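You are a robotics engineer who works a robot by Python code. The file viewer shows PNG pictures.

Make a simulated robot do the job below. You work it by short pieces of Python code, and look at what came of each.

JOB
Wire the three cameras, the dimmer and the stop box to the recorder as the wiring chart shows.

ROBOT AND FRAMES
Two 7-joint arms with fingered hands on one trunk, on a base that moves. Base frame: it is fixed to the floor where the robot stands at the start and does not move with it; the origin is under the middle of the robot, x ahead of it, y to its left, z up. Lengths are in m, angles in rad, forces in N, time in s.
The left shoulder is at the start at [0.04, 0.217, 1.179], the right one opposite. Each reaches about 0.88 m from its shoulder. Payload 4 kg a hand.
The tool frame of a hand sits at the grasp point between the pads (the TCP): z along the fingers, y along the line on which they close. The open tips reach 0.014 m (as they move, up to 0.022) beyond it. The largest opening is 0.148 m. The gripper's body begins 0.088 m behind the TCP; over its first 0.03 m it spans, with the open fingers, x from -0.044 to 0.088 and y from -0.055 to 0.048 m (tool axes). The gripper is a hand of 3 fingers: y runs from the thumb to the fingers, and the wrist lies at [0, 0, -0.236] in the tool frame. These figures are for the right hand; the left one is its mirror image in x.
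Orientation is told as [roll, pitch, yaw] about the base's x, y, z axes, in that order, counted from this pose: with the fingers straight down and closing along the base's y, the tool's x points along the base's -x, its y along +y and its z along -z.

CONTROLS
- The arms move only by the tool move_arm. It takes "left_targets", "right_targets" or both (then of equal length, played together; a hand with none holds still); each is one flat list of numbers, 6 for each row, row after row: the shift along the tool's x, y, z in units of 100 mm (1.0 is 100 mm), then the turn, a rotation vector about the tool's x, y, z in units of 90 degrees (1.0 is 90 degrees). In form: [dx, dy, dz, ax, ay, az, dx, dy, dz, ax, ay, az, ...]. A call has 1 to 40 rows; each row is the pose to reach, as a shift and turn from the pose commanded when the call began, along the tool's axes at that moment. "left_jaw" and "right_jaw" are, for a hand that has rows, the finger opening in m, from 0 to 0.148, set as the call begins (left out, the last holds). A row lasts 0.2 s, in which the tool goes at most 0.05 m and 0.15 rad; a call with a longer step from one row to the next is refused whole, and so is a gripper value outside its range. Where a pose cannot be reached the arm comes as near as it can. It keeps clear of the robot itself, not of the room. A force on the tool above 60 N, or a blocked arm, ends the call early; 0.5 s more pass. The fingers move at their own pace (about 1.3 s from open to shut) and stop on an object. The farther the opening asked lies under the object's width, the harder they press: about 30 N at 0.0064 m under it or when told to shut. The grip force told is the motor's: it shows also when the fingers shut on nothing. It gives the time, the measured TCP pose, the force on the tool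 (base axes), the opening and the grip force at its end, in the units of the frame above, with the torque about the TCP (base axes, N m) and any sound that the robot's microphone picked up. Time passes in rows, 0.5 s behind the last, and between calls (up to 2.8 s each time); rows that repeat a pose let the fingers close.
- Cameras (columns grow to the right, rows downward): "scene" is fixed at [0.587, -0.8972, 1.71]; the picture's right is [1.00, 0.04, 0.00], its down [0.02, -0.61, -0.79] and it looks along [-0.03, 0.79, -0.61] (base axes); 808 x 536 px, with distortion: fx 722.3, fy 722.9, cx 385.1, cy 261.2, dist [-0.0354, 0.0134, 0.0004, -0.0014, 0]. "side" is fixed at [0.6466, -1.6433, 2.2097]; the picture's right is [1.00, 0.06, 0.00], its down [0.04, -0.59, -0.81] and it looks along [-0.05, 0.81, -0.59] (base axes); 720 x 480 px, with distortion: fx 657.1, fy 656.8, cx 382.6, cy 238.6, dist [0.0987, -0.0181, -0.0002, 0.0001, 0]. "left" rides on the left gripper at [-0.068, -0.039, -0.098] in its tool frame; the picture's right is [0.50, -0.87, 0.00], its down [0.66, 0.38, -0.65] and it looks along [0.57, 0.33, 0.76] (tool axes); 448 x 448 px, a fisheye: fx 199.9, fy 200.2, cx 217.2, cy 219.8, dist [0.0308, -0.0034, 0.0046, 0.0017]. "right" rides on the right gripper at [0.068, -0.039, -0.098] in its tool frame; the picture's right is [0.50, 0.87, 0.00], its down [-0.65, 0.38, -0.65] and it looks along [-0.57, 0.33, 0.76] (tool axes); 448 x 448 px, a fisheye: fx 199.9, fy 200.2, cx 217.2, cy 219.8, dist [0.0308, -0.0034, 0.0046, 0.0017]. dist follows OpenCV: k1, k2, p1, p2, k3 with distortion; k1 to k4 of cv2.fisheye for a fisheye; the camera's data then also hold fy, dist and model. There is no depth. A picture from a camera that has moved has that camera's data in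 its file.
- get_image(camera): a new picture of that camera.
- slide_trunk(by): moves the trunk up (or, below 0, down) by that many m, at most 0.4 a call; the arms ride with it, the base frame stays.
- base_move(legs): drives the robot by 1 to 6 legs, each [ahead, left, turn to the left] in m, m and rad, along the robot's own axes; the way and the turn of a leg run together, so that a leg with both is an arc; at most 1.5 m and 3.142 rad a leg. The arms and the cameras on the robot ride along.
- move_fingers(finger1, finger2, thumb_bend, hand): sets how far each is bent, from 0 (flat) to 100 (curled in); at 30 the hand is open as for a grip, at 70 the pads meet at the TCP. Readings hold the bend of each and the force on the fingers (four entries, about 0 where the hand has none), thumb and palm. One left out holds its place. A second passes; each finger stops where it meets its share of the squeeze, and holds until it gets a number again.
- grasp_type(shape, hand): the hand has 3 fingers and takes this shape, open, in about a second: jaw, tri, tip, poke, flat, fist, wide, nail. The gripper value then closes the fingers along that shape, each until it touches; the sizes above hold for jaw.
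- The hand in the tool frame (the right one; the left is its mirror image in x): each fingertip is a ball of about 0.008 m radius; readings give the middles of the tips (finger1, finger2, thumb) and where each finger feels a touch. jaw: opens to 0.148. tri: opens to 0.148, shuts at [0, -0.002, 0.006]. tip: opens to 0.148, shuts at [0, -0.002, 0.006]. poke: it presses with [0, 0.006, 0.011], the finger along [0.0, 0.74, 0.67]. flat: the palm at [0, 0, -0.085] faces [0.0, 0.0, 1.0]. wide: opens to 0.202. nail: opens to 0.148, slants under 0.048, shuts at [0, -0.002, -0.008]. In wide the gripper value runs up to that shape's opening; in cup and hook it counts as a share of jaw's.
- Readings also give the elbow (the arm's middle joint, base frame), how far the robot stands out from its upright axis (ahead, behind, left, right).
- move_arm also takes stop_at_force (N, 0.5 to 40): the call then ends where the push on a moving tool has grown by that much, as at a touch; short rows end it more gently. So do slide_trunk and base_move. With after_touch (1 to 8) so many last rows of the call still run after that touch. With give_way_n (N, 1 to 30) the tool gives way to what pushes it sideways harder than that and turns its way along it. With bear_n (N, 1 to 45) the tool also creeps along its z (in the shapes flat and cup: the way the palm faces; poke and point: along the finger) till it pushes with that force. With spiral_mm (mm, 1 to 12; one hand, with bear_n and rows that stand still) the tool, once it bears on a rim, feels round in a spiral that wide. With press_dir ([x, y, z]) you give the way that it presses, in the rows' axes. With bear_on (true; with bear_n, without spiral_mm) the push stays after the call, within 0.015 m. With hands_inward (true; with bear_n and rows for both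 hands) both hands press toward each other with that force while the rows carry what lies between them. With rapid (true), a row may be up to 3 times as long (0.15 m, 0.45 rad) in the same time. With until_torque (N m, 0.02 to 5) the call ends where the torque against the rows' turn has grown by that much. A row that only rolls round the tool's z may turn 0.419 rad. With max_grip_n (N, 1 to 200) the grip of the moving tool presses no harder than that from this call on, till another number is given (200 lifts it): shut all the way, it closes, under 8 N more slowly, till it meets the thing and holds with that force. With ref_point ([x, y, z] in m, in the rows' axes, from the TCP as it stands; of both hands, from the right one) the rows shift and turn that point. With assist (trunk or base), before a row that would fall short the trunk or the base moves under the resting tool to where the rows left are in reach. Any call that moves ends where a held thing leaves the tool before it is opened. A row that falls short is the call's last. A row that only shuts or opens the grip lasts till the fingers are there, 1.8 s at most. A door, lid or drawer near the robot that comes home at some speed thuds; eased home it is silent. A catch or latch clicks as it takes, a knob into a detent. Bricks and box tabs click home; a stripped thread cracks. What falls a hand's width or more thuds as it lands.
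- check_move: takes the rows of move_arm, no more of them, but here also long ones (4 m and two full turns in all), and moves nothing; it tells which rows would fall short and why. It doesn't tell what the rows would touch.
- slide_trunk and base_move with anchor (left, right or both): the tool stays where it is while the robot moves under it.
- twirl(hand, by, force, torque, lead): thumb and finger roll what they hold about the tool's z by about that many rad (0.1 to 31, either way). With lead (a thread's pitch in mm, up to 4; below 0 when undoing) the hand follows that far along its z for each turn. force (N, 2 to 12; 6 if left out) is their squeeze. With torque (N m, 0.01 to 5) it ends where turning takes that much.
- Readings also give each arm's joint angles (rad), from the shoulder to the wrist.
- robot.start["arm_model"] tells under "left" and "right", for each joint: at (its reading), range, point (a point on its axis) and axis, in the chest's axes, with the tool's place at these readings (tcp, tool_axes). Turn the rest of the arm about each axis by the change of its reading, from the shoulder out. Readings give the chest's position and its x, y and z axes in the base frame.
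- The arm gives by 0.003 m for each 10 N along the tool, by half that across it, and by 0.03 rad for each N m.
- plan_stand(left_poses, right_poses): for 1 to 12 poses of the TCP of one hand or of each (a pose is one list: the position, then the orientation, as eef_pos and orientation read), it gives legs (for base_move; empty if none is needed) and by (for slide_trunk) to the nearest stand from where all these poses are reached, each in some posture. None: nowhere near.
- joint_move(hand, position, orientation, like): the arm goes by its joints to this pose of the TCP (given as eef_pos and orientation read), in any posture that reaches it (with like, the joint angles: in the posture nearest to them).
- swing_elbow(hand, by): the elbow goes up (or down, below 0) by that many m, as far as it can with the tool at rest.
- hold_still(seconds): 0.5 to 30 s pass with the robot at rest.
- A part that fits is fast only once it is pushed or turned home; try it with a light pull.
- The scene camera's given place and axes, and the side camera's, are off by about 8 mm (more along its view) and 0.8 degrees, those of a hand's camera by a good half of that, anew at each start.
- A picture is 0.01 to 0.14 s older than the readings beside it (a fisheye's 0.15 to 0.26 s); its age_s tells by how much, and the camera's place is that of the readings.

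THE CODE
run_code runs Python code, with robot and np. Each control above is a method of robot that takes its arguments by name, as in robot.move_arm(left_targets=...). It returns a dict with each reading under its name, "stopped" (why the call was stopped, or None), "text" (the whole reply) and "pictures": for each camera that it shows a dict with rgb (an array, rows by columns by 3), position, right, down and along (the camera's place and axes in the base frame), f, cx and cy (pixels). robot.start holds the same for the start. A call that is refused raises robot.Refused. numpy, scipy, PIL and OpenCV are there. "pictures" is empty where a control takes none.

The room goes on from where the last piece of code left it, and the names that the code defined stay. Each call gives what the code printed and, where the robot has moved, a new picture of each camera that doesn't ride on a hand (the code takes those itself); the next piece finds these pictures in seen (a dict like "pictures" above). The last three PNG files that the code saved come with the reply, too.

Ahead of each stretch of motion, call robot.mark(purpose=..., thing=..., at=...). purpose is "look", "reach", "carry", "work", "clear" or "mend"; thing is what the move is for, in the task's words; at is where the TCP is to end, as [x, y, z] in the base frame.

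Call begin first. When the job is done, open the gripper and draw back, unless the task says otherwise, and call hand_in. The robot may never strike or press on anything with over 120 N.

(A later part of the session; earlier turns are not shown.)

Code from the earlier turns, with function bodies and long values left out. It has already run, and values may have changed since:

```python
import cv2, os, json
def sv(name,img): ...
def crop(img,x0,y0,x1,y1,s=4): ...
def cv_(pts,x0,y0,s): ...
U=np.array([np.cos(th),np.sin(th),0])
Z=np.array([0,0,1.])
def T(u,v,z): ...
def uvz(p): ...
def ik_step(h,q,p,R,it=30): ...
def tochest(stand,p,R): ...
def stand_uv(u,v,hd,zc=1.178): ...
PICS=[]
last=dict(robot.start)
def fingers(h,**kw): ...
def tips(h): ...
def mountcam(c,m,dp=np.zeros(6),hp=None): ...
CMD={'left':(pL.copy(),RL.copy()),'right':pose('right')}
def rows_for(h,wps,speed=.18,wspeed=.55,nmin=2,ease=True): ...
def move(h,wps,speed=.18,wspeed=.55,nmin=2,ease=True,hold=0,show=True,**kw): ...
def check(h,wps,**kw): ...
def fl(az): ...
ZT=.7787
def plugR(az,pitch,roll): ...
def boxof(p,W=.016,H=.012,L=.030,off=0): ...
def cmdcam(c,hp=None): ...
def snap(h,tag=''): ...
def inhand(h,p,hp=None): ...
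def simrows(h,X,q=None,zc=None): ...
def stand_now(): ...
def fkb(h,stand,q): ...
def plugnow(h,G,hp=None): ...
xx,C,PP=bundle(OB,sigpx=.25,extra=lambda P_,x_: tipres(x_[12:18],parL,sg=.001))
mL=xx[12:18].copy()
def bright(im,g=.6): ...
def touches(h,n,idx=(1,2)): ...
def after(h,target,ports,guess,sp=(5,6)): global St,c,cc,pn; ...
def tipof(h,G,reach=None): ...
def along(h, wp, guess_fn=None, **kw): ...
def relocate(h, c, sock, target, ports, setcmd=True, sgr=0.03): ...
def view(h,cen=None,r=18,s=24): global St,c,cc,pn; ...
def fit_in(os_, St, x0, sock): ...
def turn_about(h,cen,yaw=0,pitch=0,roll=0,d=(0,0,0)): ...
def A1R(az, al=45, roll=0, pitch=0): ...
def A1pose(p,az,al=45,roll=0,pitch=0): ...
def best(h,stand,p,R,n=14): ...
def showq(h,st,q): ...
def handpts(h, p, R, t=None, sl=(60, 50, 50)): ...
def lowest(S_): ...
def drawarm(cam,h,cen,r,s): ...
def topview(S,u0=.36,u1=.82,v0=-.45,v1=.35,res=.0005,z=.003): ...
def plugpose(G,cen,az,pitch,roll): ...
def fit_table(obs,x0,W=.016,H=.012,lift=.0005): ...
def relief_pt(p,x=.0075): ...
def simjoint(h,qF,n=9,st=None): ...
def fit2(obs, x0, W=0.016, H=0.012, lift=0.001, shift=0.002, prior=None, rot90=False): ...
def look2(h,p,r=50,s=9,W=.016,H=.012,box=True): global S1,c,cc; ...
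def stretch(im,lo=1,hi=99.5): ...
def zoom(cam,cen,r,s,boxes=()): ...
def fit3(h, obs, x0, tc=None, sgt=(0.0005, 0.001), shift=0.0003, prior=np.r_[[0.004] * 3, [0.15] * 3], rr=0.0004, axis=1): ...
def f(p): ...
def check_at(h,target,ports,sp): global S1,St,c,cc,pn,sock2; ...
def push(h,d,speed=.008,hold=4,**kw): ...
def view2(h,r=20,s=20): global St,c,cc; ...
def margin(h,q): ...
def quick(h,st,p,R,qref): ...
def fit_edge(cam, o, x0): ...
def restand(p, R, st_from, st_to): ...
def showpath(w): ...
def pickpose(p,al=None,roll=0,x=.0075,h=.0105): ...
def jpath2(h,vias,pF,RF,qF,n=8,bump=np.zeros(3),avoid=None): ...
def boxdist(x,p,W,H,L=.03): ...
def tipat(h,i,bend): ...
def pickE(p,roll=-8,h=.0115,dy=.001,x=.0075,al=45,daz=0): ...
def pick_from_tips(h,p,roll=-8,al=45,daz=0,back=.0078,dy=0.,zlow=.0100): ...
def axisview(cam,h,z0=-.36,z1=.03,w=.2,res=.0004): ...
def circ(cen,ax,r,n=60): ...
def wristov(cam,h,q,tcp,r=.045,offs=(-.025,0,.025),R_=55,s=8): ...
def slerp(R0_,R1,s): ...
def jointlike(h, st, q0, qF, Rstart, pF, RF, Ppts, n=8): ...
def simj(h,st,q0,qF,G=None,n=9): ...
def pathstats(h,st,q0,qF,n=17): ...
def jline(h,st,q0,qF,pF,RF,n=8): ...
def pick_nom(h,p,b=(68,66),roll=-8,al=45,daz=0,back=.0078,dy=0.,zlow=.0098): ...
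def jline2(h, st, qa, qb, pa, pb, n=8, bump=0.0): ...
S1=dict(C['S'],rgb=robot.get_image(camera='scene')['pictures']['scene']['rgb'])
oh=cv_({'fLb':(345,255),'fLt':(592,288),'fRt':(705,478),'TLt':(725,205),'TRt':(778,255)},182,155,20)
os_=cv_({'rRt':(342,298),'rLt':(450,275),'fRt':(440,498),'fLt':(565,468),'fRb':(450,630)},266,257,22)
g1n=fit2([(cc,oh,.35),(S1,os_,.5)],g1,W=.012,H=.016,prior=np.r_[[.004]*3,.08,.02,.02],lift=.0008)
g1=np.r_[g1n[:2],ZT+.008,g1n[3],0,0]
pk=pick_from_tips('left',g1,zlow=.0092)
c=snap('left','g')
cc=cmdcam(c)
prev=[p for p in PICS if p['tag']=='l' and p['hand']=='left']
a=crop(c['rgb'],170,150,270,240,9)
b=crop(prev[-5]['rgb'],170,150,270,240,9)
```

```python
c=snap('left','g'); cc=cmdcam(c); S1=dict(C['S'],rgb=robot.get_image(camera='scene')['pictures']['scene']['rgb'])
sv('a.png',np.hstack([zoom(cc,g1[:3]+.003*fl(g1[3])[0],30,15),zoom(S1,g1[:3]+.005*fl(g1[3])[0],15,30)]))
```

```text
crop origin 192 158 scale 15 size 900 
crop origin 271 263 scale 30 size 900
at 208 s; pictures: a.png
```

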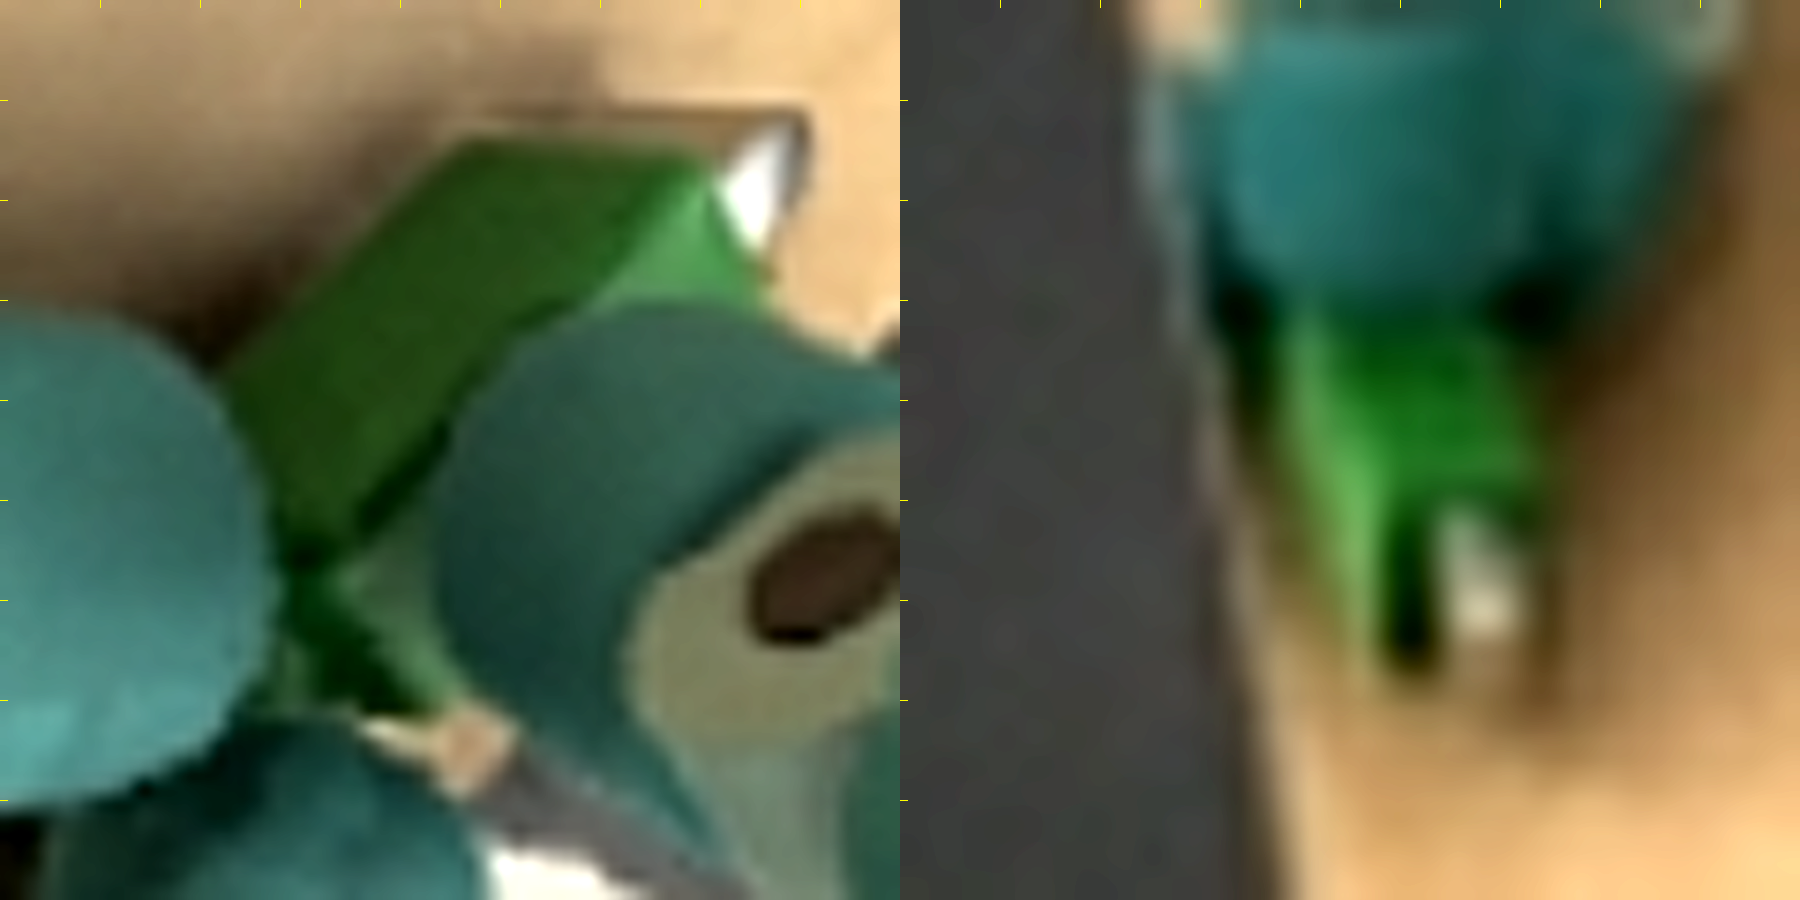

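```python
oh=cv_({'fLb':(468,137),'fLt':(703,155),'rLt':(325,575),'rRt':(440,722),'TLt':(795,108),'TRt':(815,170)},192,158,15)
os_=cv_({'fRt':(485,505),'fLt':(650,492),'fRb':(478,685)},271,263,30)
gh=fit2([(cc,oh,.35),(S1,os_,.5)],g1,W=.012,H=.016,prior=np.r_[[.01]*3,.3,.3,.3],lift=0,shift=.0015)
pt,Rt=CMD['left']
print([(((pt+Rt@np.array(t))-gh[:3])@plugR(*gh[3:6])*1000).round(1) for t in last['left_fingertips']])
print([(((pt+Rt@np.array(t))-gh[:3])@plugR(*gh[3:6])*1000).round(1) for t in touches('left',1,(0,1))])
Ge=inhand('left',gh); print(Ge[0],Ge[1].round(3))
sv('a.png',np.hstack([zoom(cc,gh[:3]-.003*plugR(*gh[3:6])[:,0],45,10,[boxof(gh,.012,.016),boxof(gh,.0045,.012,.009,.0195)]),zoom(S1,gh[:3],30,15,[boxof(gh,.012,.016),boxof(gh,.0045,.012,.009,.0195)])]))
```

```text
centre [0.4043 0.0396 0.7849] az -89.4 pitch -2.8 roll -1.3 rms 1.17 sd [0.4 0.9 0.9] [0.6 0.6 1.1] shift [1.2 2.1 2.2]
[array([-25. ,  13.5,   2.5]), array([-27.4,  -2. ,   6.8]), array([-10.6,   2.3,  20.6])]
[array([-25.3,   7.7,   3.4]), array([-26. ,   0.9,   4.1])]
[ 0.0012 -0.011   0.0276] [[ 0.041 -0.992  0.118]
 [-0.667 -0.115 -0.736]
 [ 0.744 -0.048 -0.666]]
crop origin 174 143 scale 10 size 900 
crop origin 257 249 scale 15 size 900
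at 208 s; pictures: a.png
```

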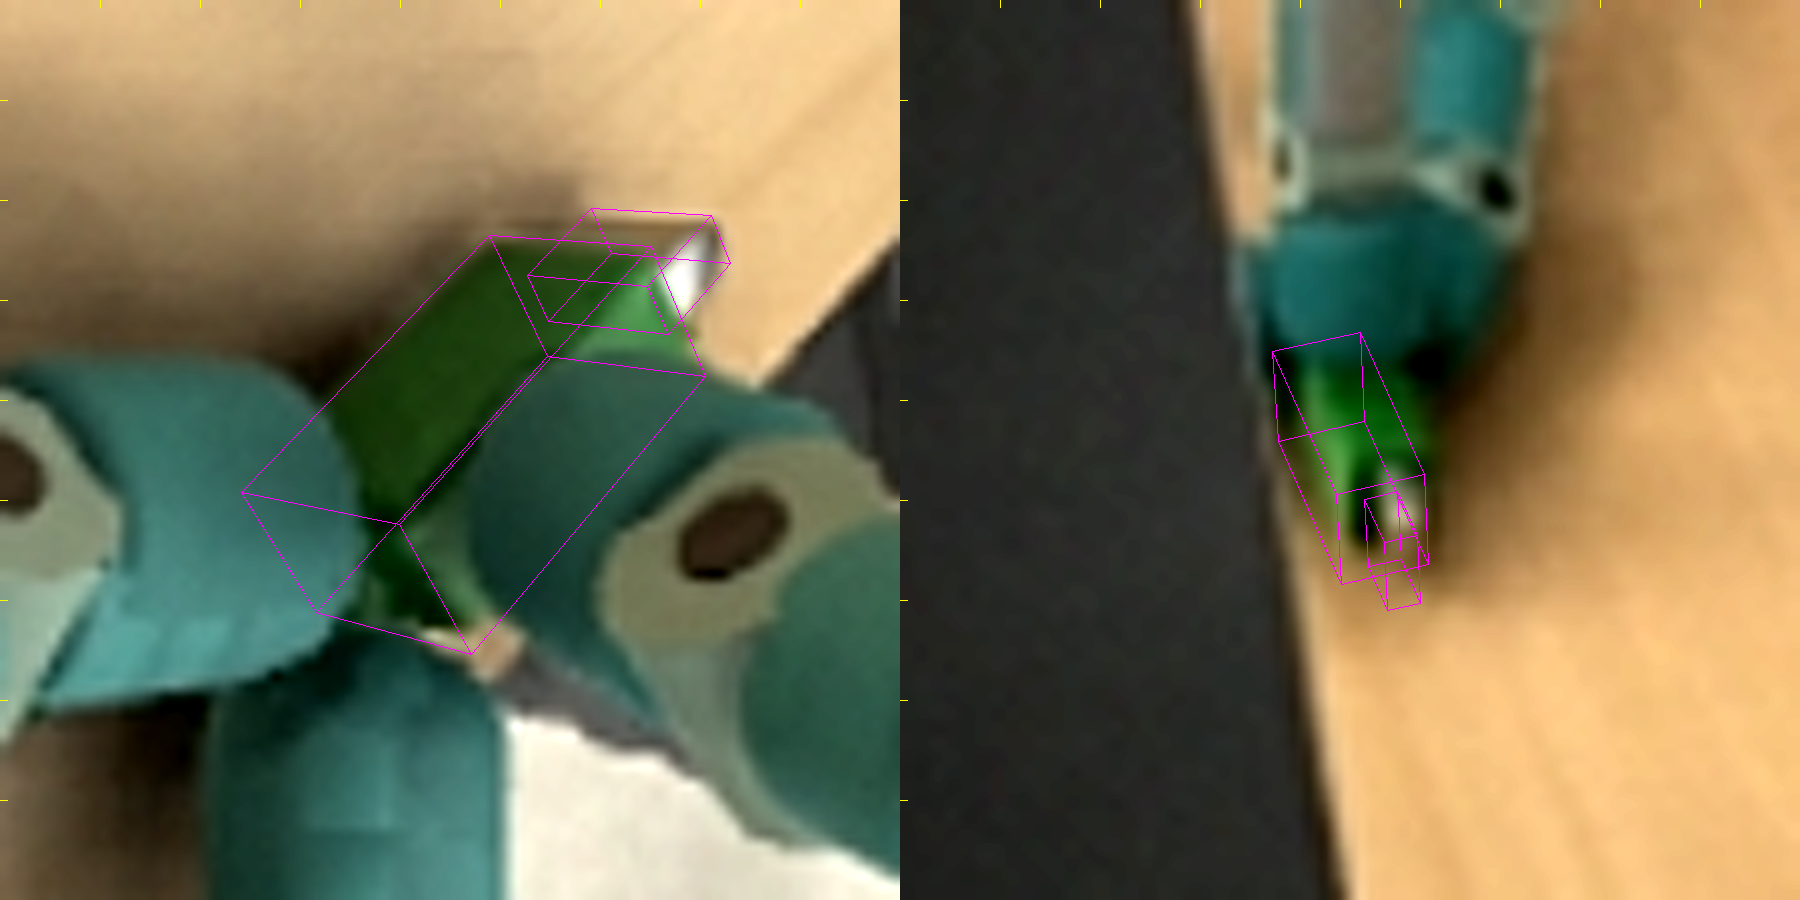

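```python
robot.mark(purpose='carry',thing='green lead plug to the MIDDLE camera',at=[float(a) for a in T(.72,-.47,.835)])
pt,Rt=CMD['left']
r=move('left',[(pt+.045*Z+.015*U,Rt)],speed=.07,hold=2)
tips('left'); print(last['left_fingertips'])
gl=plugnow('left',Ge)
c=snap('left','g'); cc=cmdcam(c); S1=dict(C['S'],rgb=robot.get_image(camera='scene')['pictures']['scene']['rgb'])
sv('a.png',np.hstack([zoom(cc,gl[:3],30,15),zoom(S1,gl[:3],15,30)]))
```

```text
t 209.5 left uvz [0.4158 0.0672 0.8272] F [1.2 0.2 0.2] w 0.0017 gf 0.0 q [ 0.77  1.51 -1.76  1.41 -0.72  1.17 -2.56]
STOPPED: stopped in row 5 (left hand): the held thing left the tool; the commanded pose is now the measured one
  rows 6 err mm [ -4.6   0.2 -14.2] rot [ 0.001  0.004 -0.003]
bend [78.0, 72.0, 65.0] rho [0.0074 0.0065 0.0193] z [-0.0045  0.0032  0.0059] ff [0.1, 0.0, 0.0, 0.0, 0.0, 0.0] w 0.0017 gf 0.0 {'left_touch': [[-0.0071, 0.0025, 0.0061], [-0.0003, 0.0033, 0.0055], None]}
[[0.0038, -0.0063, -0.0045], [0.0026, 0.006, 0.0032], [0.0009, -0.0193, 0.0059]]
crop origin 192 156 scale 15 size 900 
crop origin 275 251 scale 30 size 900
at 210 s; pictures: scene, side, a.png
```

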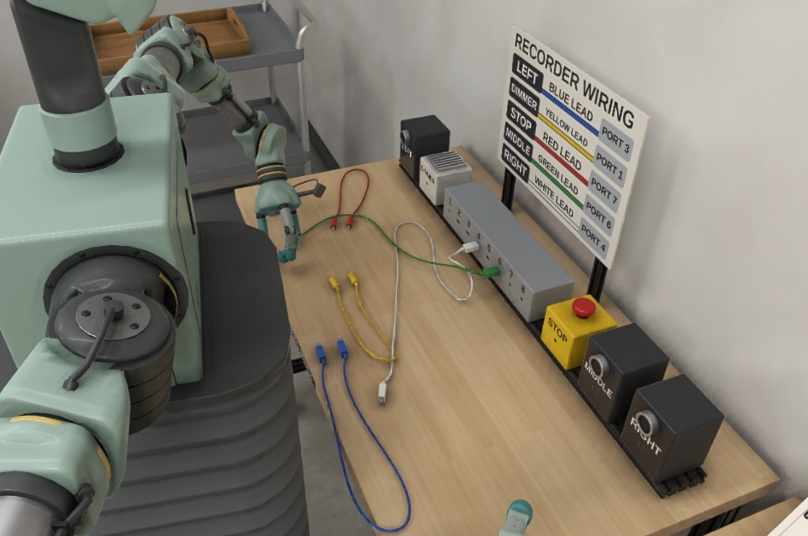

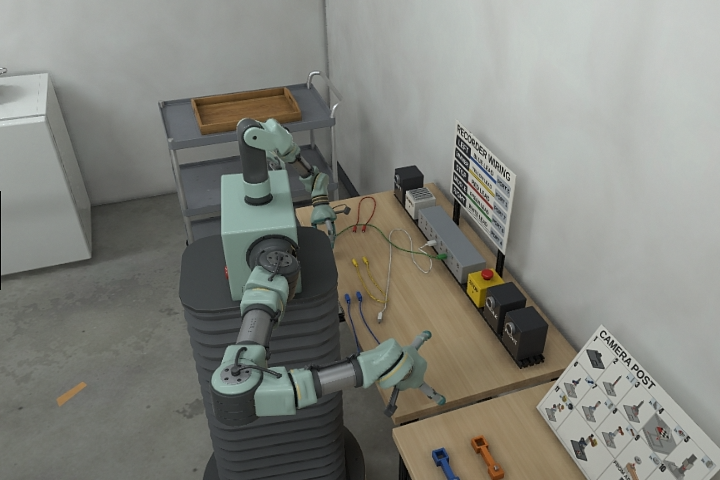

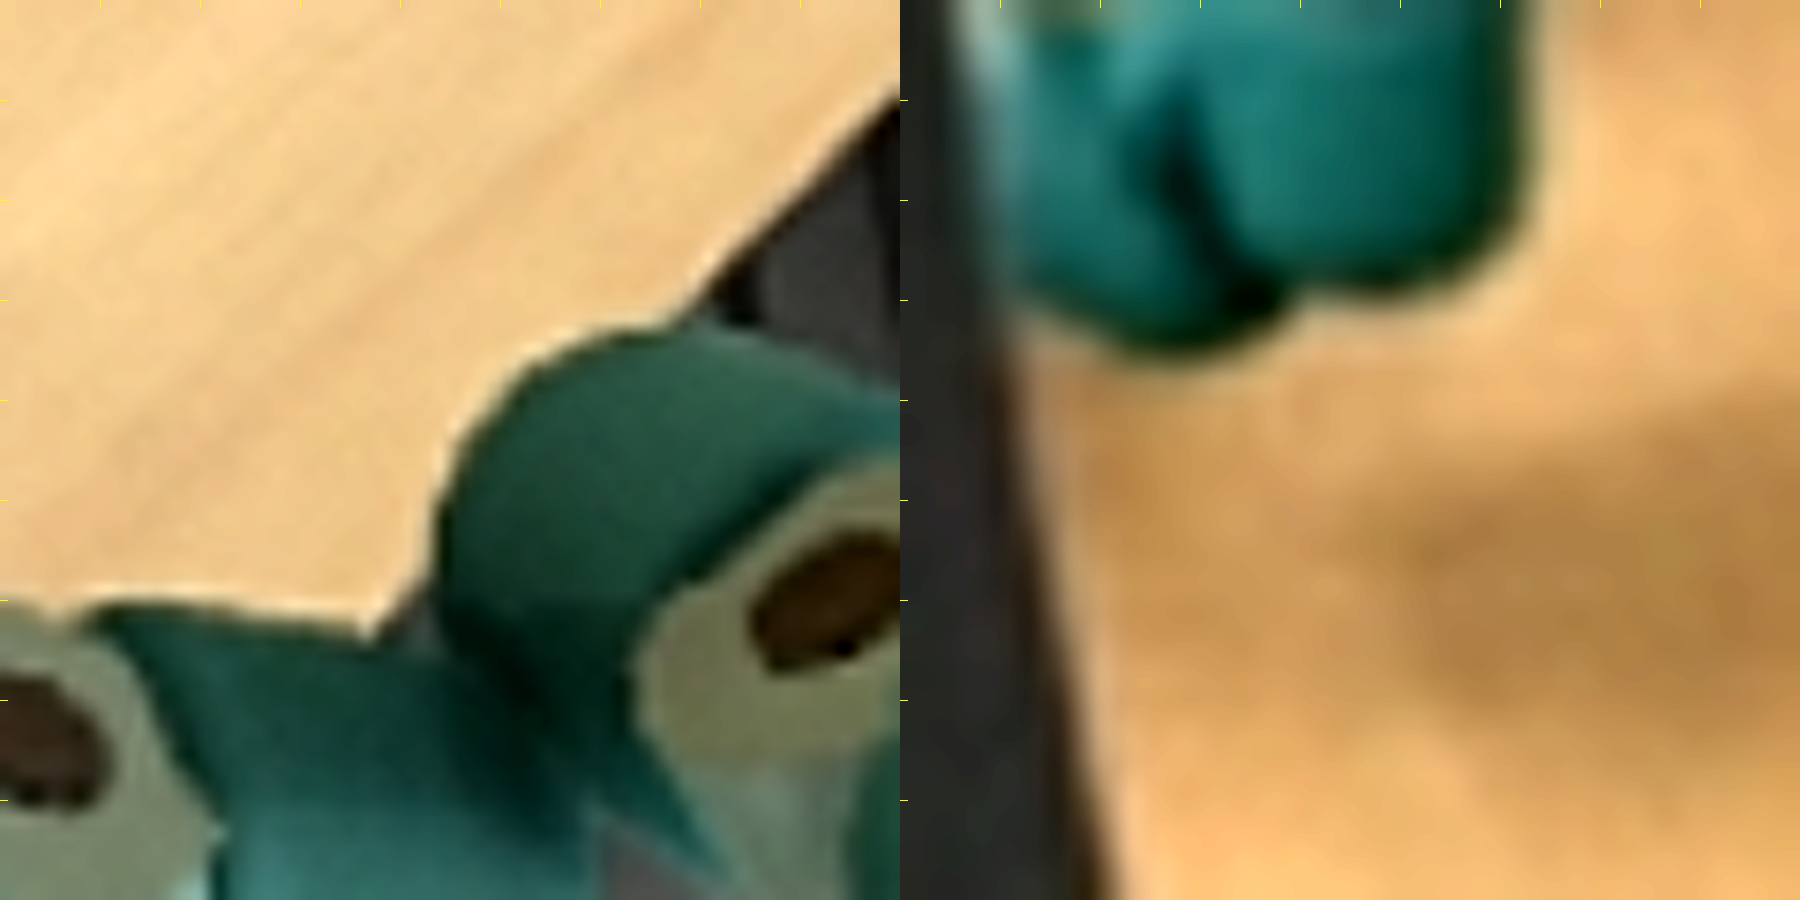

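```python
c=snap('left','lost'); cc=cmdcam(c); S1=dict(C['S'],rgb=robot.get_image(camera='scene')['pictures']['scene']['rgb']); D1=dict(C['D'],rgb=robot.get_image(camera='side')['pictures']['side']['rgb'])
sv('a.png',cv2.resize(c['rgb'],None,fx=2.4,fy=2.4,interpolation=cv2.INTER_CUBIC))
sv('b.png',np.hstack([crop(S1['rgb'],230,170,400,340,5),crop(D1['rgb'],280,180,450,350,5)]))
print(r['text'])
```

```text
clock: 209.5
left_eef_pos: [0.3543, 0.2278, 0.8272]
left_orientation: [-0.783, 0.143, 0.468]
left_contact_force: [1.0, 0.6, 0.2]
left_torque: [0.0, -0.02, 0.03]
left_grip_width: 0.0017
left_gripper_force: 0.0
left_shape: fingers
left_bend: [78.0, 72.0, 65.0]
left_finger forces: [0.1, 0.0, 0.0, 0.0, 0.0, 0.0]
left_fingertips: [[0.0038, -0.0063, -0.0045], [0.0026, 0.006, 0.0032], [0.0009, -0.0193, 0.0059]]
left_joint angles: [0.766, 1.51, -1.763, 1.408, -0.723, 1.173, -2.555]
left_elbow: [0.1688, 0.2909, 1.2216]
right_eef_pos: [0.6656, -0.6112, 1.1112]
right_orientation: [0.426, -0.617, 0.546]
right_contact_force: [-0.3, 0.8, 0.3]
right_torque: [-0.02, -0.02, -0.01]
right_grip_width: 0.1478
right_gripper_force: 0.0
right_shape: jaw
right_bend: [30.0, 30.0, 30.0]
right_finger forces: [0.0, 0.0, 0.0, 0.1, 0.0, 0.1]
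right_fingertips: [[0.0718, 0.0406, 0.0057], [-0.0711, 0.041, 0.0061], [0.0001, -0.0813, 0.0057]]
right_joint angles: [1.323, 1.901, -1.321, 2.075, 2.555, -1.23, -1.639]
right_elbow: [0.3444, -0.8488, 1.2919]
left joints allow a turn about the tool's z of: [0.349, -5.585]
trunk travel left (down, up): [-0.433, 0.073]
robot x, y, heading: [0.2455, -0.2841, 0.259]
stands out: [0.382, 0.276, 0.702, 0.641]
chest position: [0.2453, -0.2847, 1.2623]
chest axes: [[0.9678, 0.2517, -0.0018], [-0.2517, 0.9678, -0.0004], [0.0016, 0.0008, 1.0]]
stopped in row 5 (left hand): the held thing left the tool; the commanded pose is now the measured one
at 210 s; pictures: a.png, b.png
```

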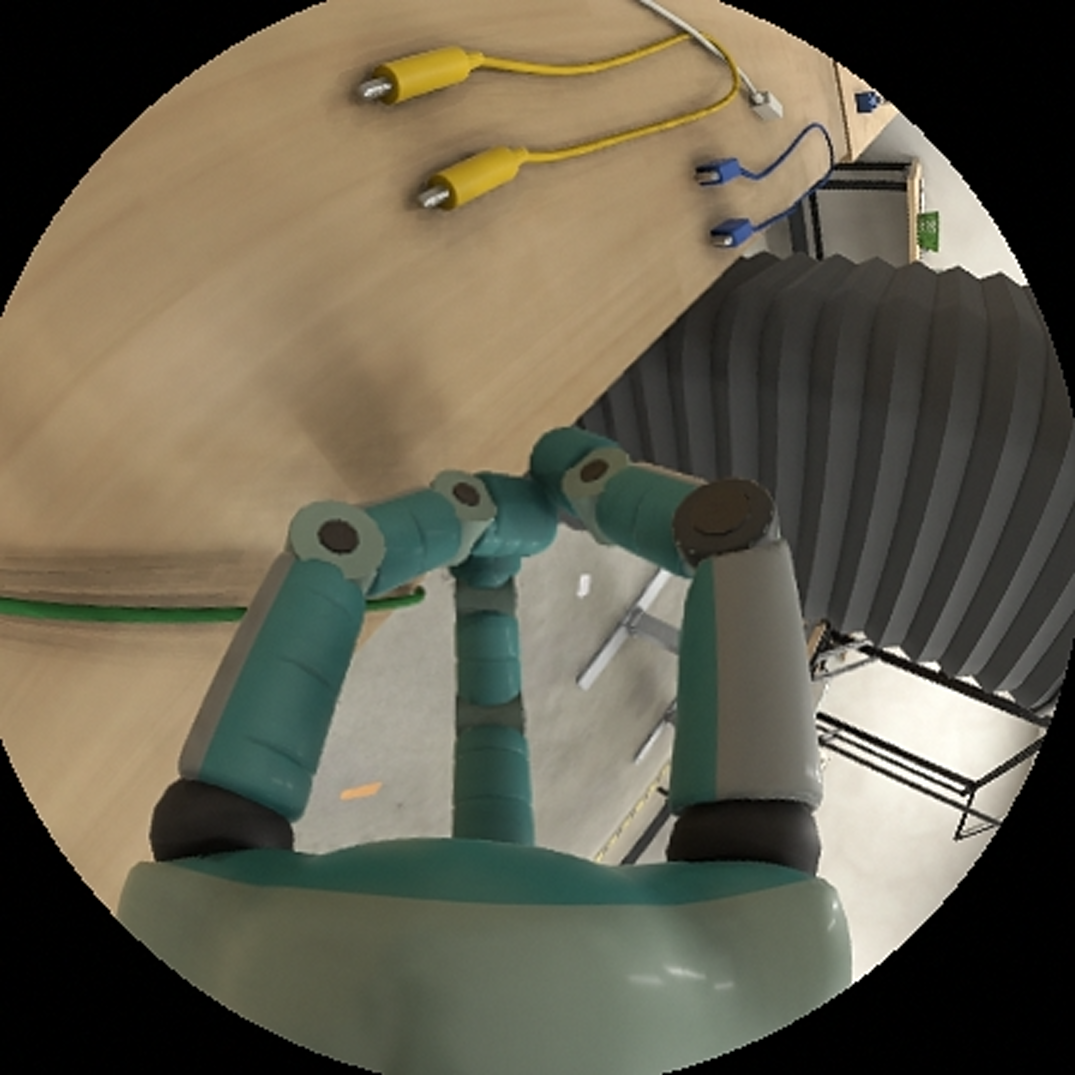

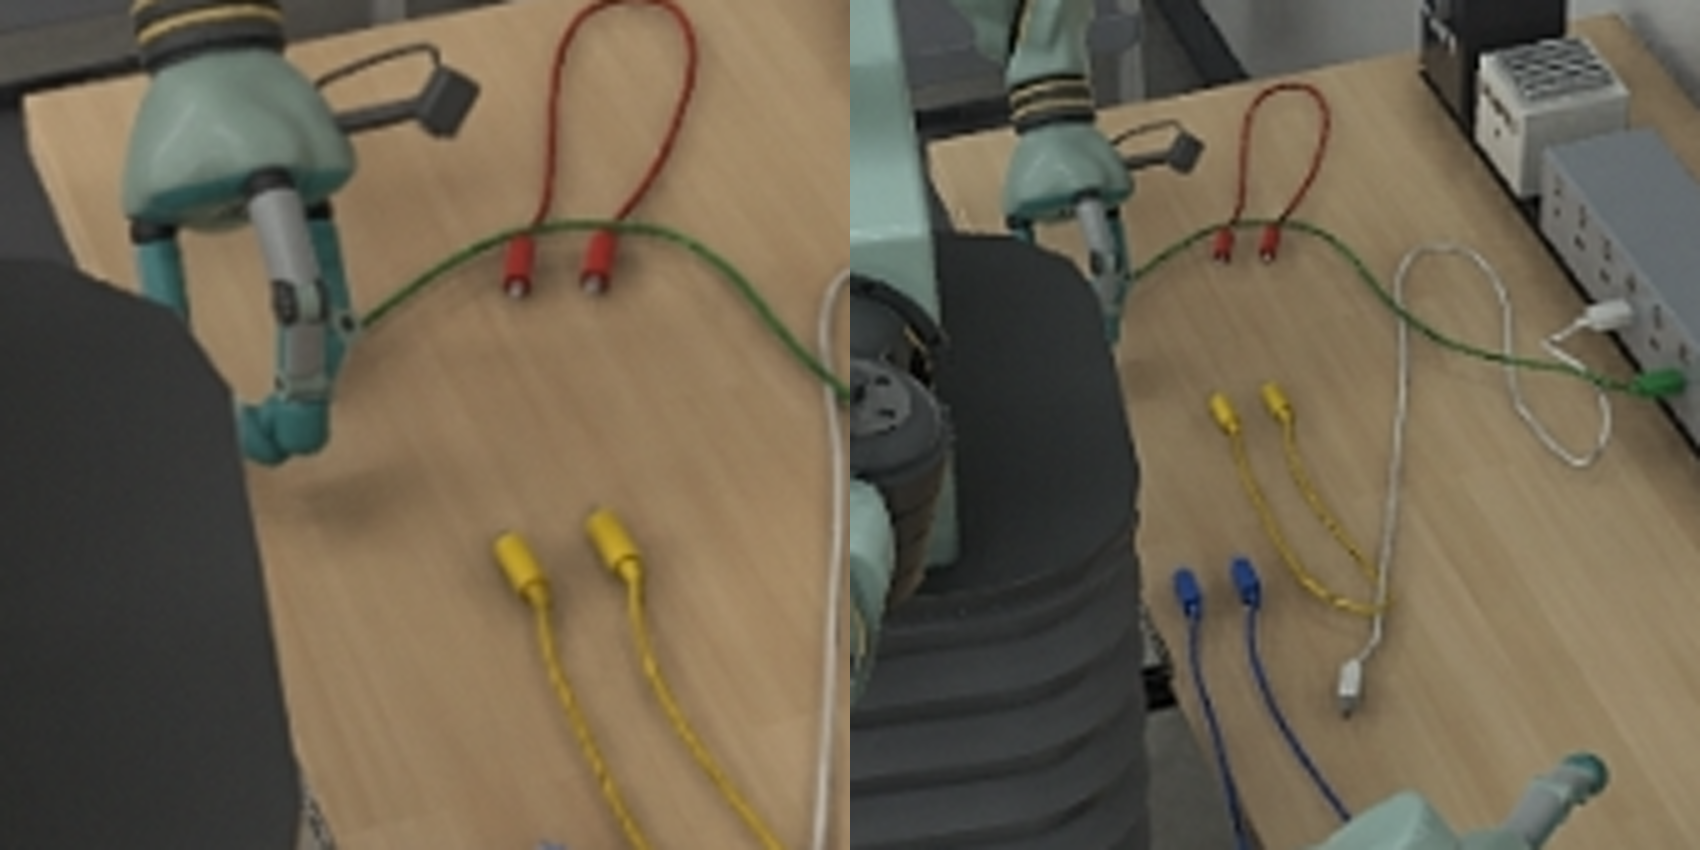

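```python
lost=c
pl=[p for p in PICS if p['hand']=='left' and p['tag']=='l']
# g2 standing on the table, fingers open (162.5 s) and g2 before the good pinch
for i,p in enumerate(pl[-12:]): print(i-12,uvz(p['tcp']).round(4),(p['tips'][:2]*1000).round(1).tolist())
A=pl[-12+1] if False else None
ims=[stretch(crop(p['rgb'],180,180,240,235,15)) for p in (pl[-11],pl[-5])]
sv('a.png',np.hstack(ims))
sv('b.png',np.hstack([stretch(crop(lost['rgb'],140,5,230,95,10)),stretch(crop(lost['rgb'],280,30,350,110,11))[:880].copy() if False else cv2.resize(stretch(crop(lost['rgb'],275,30,355,110,11)),(900,900))]))
```

```text
-12 [0.4488 0.0693 0.8256] [[-16.0, 9.2, 6.0], [16.1, 9.0, 5.7]]
-11 [0.4469 0.0699 0.8004] [[-15.4, 8.3, 5.7], [16.1, 9.0, 5.7]]
-10 [0.446  0.0699 0.7991] [[-13.1, 1.6, 5.9], [1.7, 3.2, 2.3]]
-9 [0.446  0.0698 0.7993] [[1.5, 6.1, 1.6], [4.1, -6.0, 0.3]]
-8 [0.4359 0.0654 0.8168] [[-9.5, 6.0, 6.0], [11.7, 6.2, 5.9]]
-7 [0.4371 0.0662 0.7989] [[-9.5, 6.0, 6.0], [15.6, 9.5, 5.7]]
-6 [0.4379 0.0653 0.7979] [[-10.1, 5.0, 4.8], [11.9, 7.0, 5.6]]
-5 [0.4367 0.0644 0.7977] [[-9.1, 2.5, 4.1], [7.9, 1.9, 5.0]]
-4 [0.4457 0.0655 0.8477] [[-9.1, 2.5, 4.1], [7.9, 1.9, 5.0]]
-3 [0.4067 0.0671 0.8239] [[-9.6, 6.2, 5.4], [12.5, 7.3, 5.8]]
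-2 [0.404  0.068  0.7991] [[-9.6, 6.2, 5.4], [12.5, 7.3, 5.8]]
-1 [0.4058 0.0668 0.7971] [[-13.0, 2.3, 6.7], [2.8, 2.5, 2.8]]
at 210 s; pictures: a.png, b.png
```

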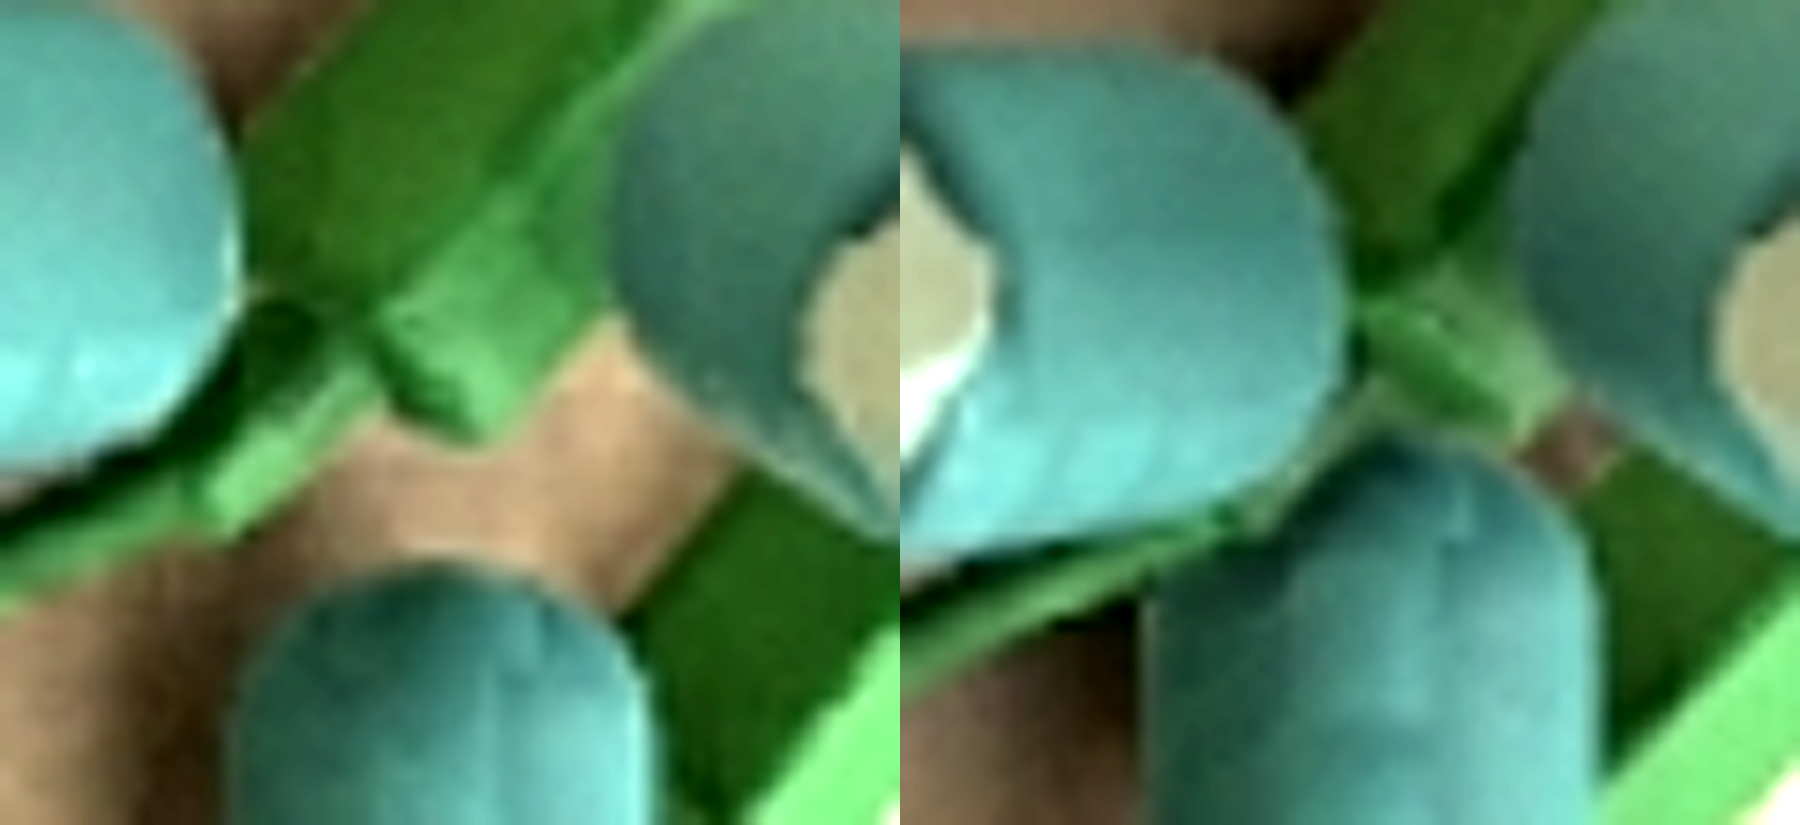

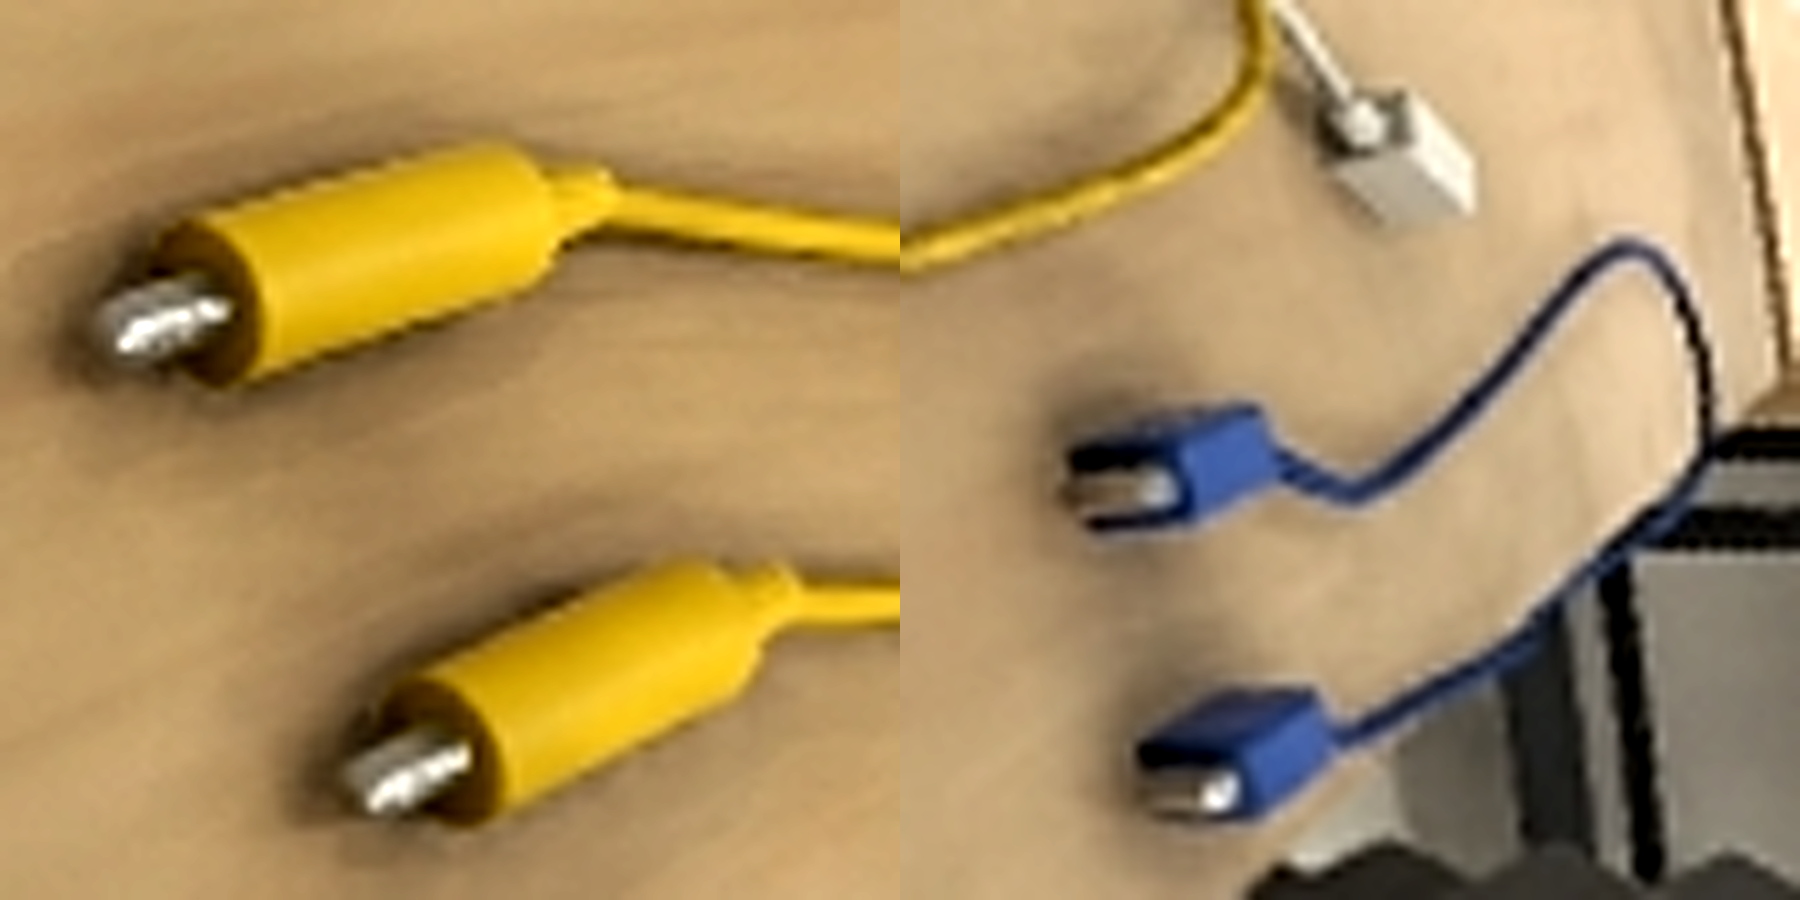

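```python
from scipy import ndimage as ndi
def greenmask(rgb):
    a=rgb.astype(float); r_,g_,b_=a[...,0],a[...,1],a[...,2]
    return np.clip((g_-np.maximum(r_*.98,b_*1.25))/(g_+20),0,1)
ims=[]
for cam in (cmdcam(lost),S1,D1):
    im=topview(cam,u0=.36,u1=.70,v0=-.05,v1=.30,res=.0006,z=.002); ims.append(im)
sv('a.png',np.hstack(ims))
cc=mountcam(lost,mL)
print(uvz(cc['position']))
sv('b.png',np.hstack([stretch(crop(lost['rgb'],0,215,200,290,9))]))
```

```text
[0.4918 0.1087 0.9158]
at 210 s; pictures: a.png, b.png
```

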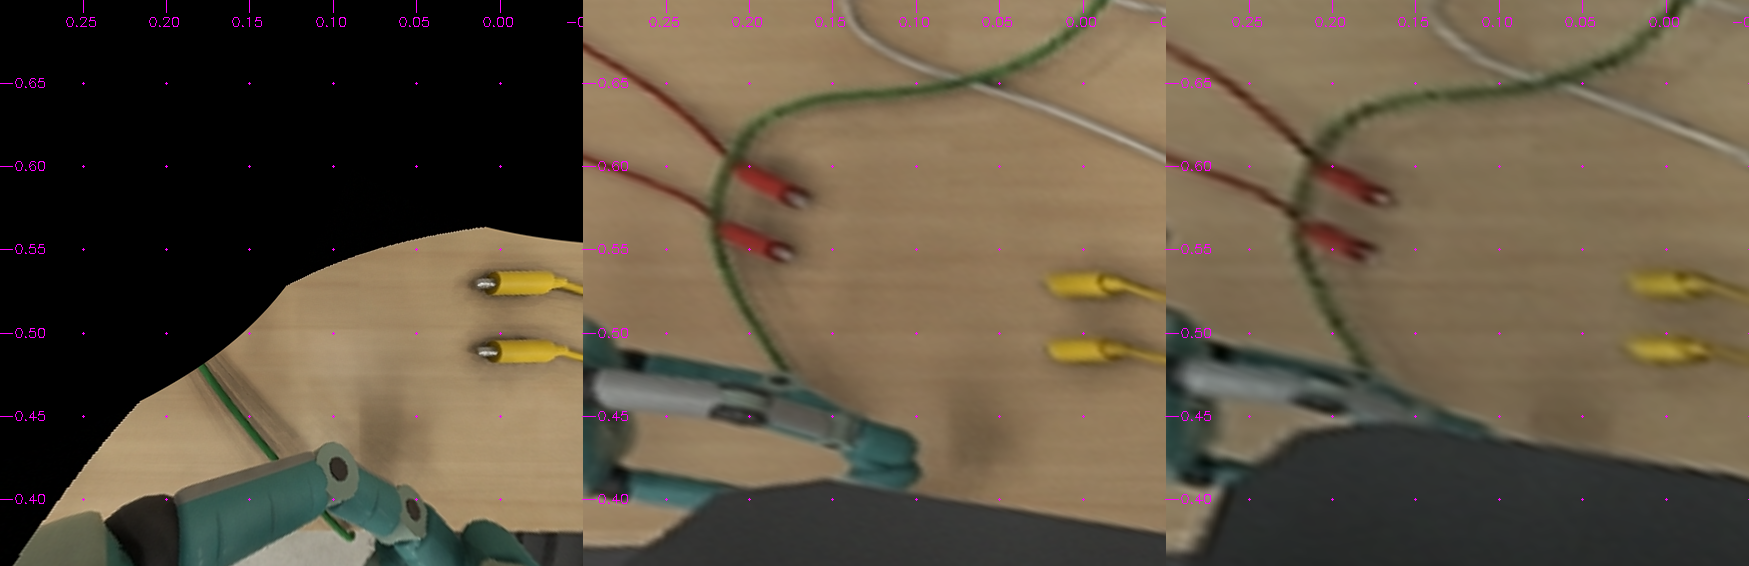

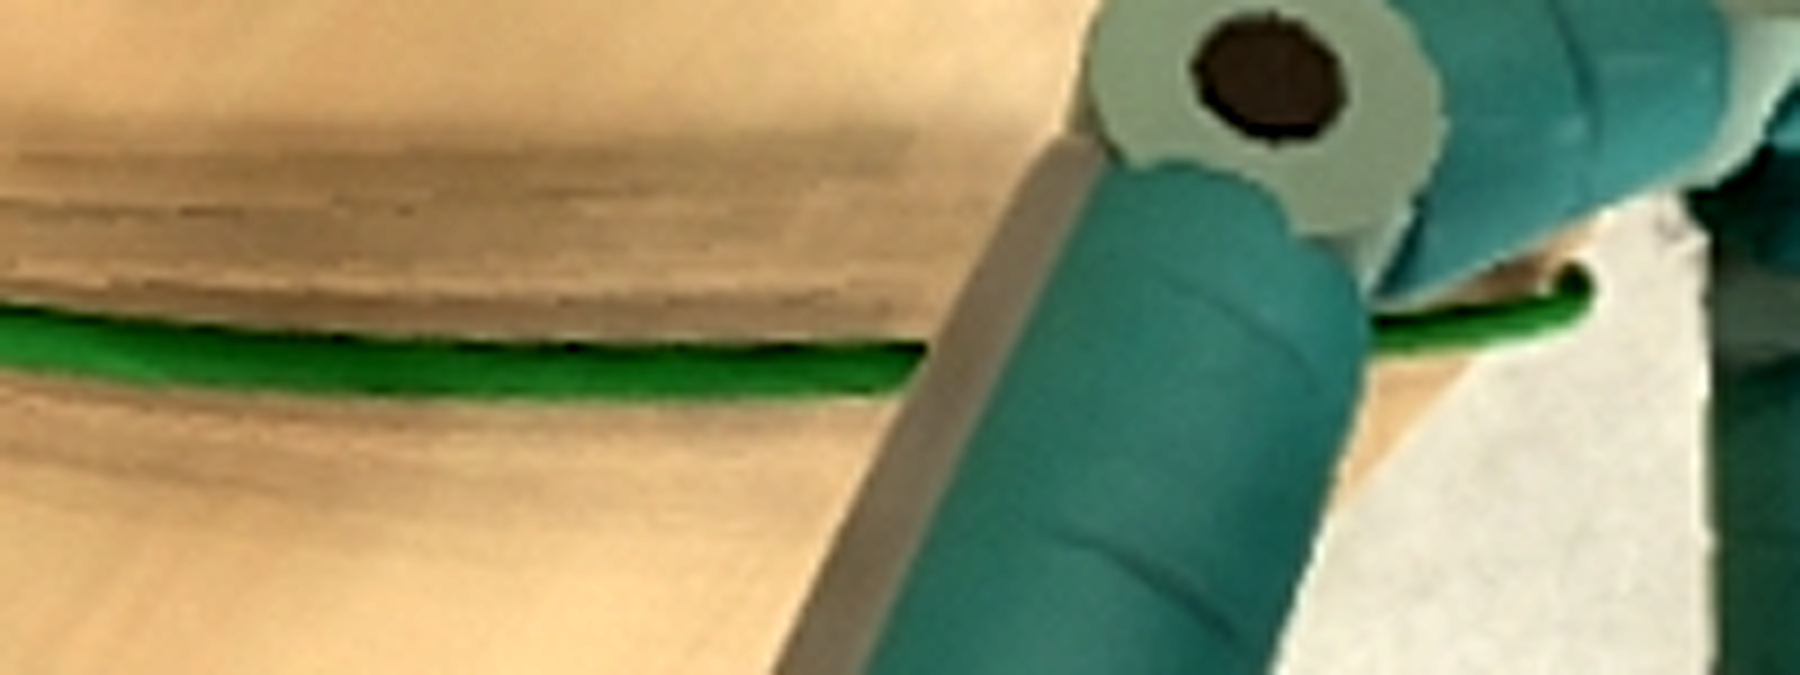

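```python
Pc=T(.425,.132,ZT+.009)
def cordpose(P,az,al=5): R=A1R(az,al); return P-R@np.array([0,-.001,.006]),R
pc=cordpose(Pc,-50); st=stand_now()
w=[(CMD['left'][0]+T(.003,.02,.015),slerp(CMD['left'][1],pc[1],.3)),(pc[0]+.035*Z,pc[1]),pc]
X=rows_for('left',w); q=simrows('left',X); print(check('left',w))
up=(T(.372,.088,.99),A1R(-45,15)); fw=(T(.60,-.02,1.0),A1R(20,20))
w2_=w+[(T(.40,.11,.85),A1R(-50,8)),up,fw]
X=rows_for('left',w2_); print(len(X)); q=simrows('left',X); print(check('left',w2_))
sMID=T(.779,-.462,.834)
for hd in(0.259,0.15):
  for zc in(1.26,1.2):
    s_=stand_uv(.068,-.69,hd,zc); pi=A1pose(sMID-.024*U,0,47,90)
    qq,e=ik_step('left',np.array([0.89,0.31,-1.91,1.09,0.64,-2.33,-1.55]),*tochest(s_,*pi),80); print(hd,zc,qq.round(2),round(e,4),uvz(fkb('left',s_,qq)[2][3]).round(2))
```

```text
2 [ 0.82  1.6  -1.74  1.57 -0.87  0.98 -2.17] e 0.0000 elbow [0.24 0.21 1.25] wrist [0.42 0.22 1.03] ax6z 0.07
5 [ 0.79  1.7  -1.63  1.81 -1.36  0.74 -1.37] e 0.0000 elbow [0.22 0.21 1.27] wrist [0.41 0.18 1.07] ax6z 0.17
8 [ 0.73  1.68 -1.55  1.93 -1.95  0.8  -0.66] e 0.0000 elbow [0.23 0.21 1.27] wrist [0.41 0.15 1.07] ax6z 0.43
11 [ 0.68  1.59 -1.59  1.83 -1.99  0.72 -0.58] e 0.0000 elbow [0.25 0.21 1.25] wrist [0.41 0.15 1.03] ax6z 0.46
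every row is in reach
left fingertips at the last pose, as now bent (base frame): [[0.338, 0.286, 0.797], [0.328, 0.293, 0.789], [0.352, 0.283, 0.788]]
30
2 [ 0.82  1.59 -1.74  1.55 -0.85  1.   -2.22] e 0.0000 elbow [0.25 0.21 1.24] wrist [0.42 0.22 1.03] ax6z 0.07
5 [ 0.81  1.68 -1.66  1.75 -1.17  0.78 -1.64] e 0.0000 elbow [0.23 0.21 1.27] wrist [0.41 0.2  1.06] ax6z 0.11
8 [ 0.73  1.69 -1.55  1.92 -1.85  0.77 -0.77] e 0.0000 elbow [0.22 0.21 1.28] wrist [0.41 0.15 1.07] ax6z 0.38
11 [ 0.68  1.61 -1.59  1.84 -1.99  0.72 -0.58] e 0.0000 elbow [0.24 0.21 1.25] wrist [0.41 0.15 1.03] ax6z 0.46
14 [ 0.74  1.94 -1.51  2.2  -1.88  0.76 -0.61] e 0.0001 elbow [0.16 0.21 1.34] wrist [0.35 0.13 1.15] ax6z 0.39
17 [ 0.82  2.14 -1.39  2.35 -1.7   0.81 -0.64] e 0.0000 elbow [0.11 0.19 1.39] wrist [0.33 0.12 1.23] ax6z 0.34
20 [ 0.84  2.1  -1.26  2.45 -1.84  0.87 -0.2 ] e 0.0001 elbow [0.12 0.19 1.38] wrist [0.34 0.09 1.25] ax6z 0.41
23 [ 0.82  1.89 -1.05  2.47 -2.12  1.14  0.35] e 0.0001 elbow [0.18 0.21 1.34] wrist [0.38 0.04 1.25] ax6z 0.56
26 [ 0.77  1.54 -0.85  2.37 -2.43  1.62  0.61] e 0.0000 elbow [0.27 0.2  1.25] wrist [ 0.45 -0.01  1.24] ax6z 0.63
29 [ 0.95  1.26 -0.98  2.16 -2.68  1.93  0.7 ] e 0.0000 elbow [0.35 0.17 1.2 ] wrist [ 0.52 -0.05  1.22] ax6z 0.66
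every row is in reach
left fingertips at the last pose, as now bent (base frame): [[0.563, 0.221, 1.005], [0.555, 0.217, 0.994], [0.571, 0.235, 1.0]]
0.259 1.26 [ 0.93  0.08 -2.03  0.54  0.58 -1.84 -1.76] 0.0002 [ 0.42 -0.52  1.03]
0.259 1.2 [ 1.04  0.26 -1.93  0.97  0.68 -2.16 -1.7 ] 0.0 [ 0.45 -0.46  1.01]
0.15 1.26 [ 0.93  0.27 -1.96  0.78  0.66 -2.04 -1.64] 0.0 [ 0.45 -0.5   1.04]
0.15 1.2 [ 1.01  0.41 -1.85  1.12  0.73 -2.31 -1.62] 0.0 [ 0.47 -0.45  1.01]
at 210 s; pictures: scene, side
```

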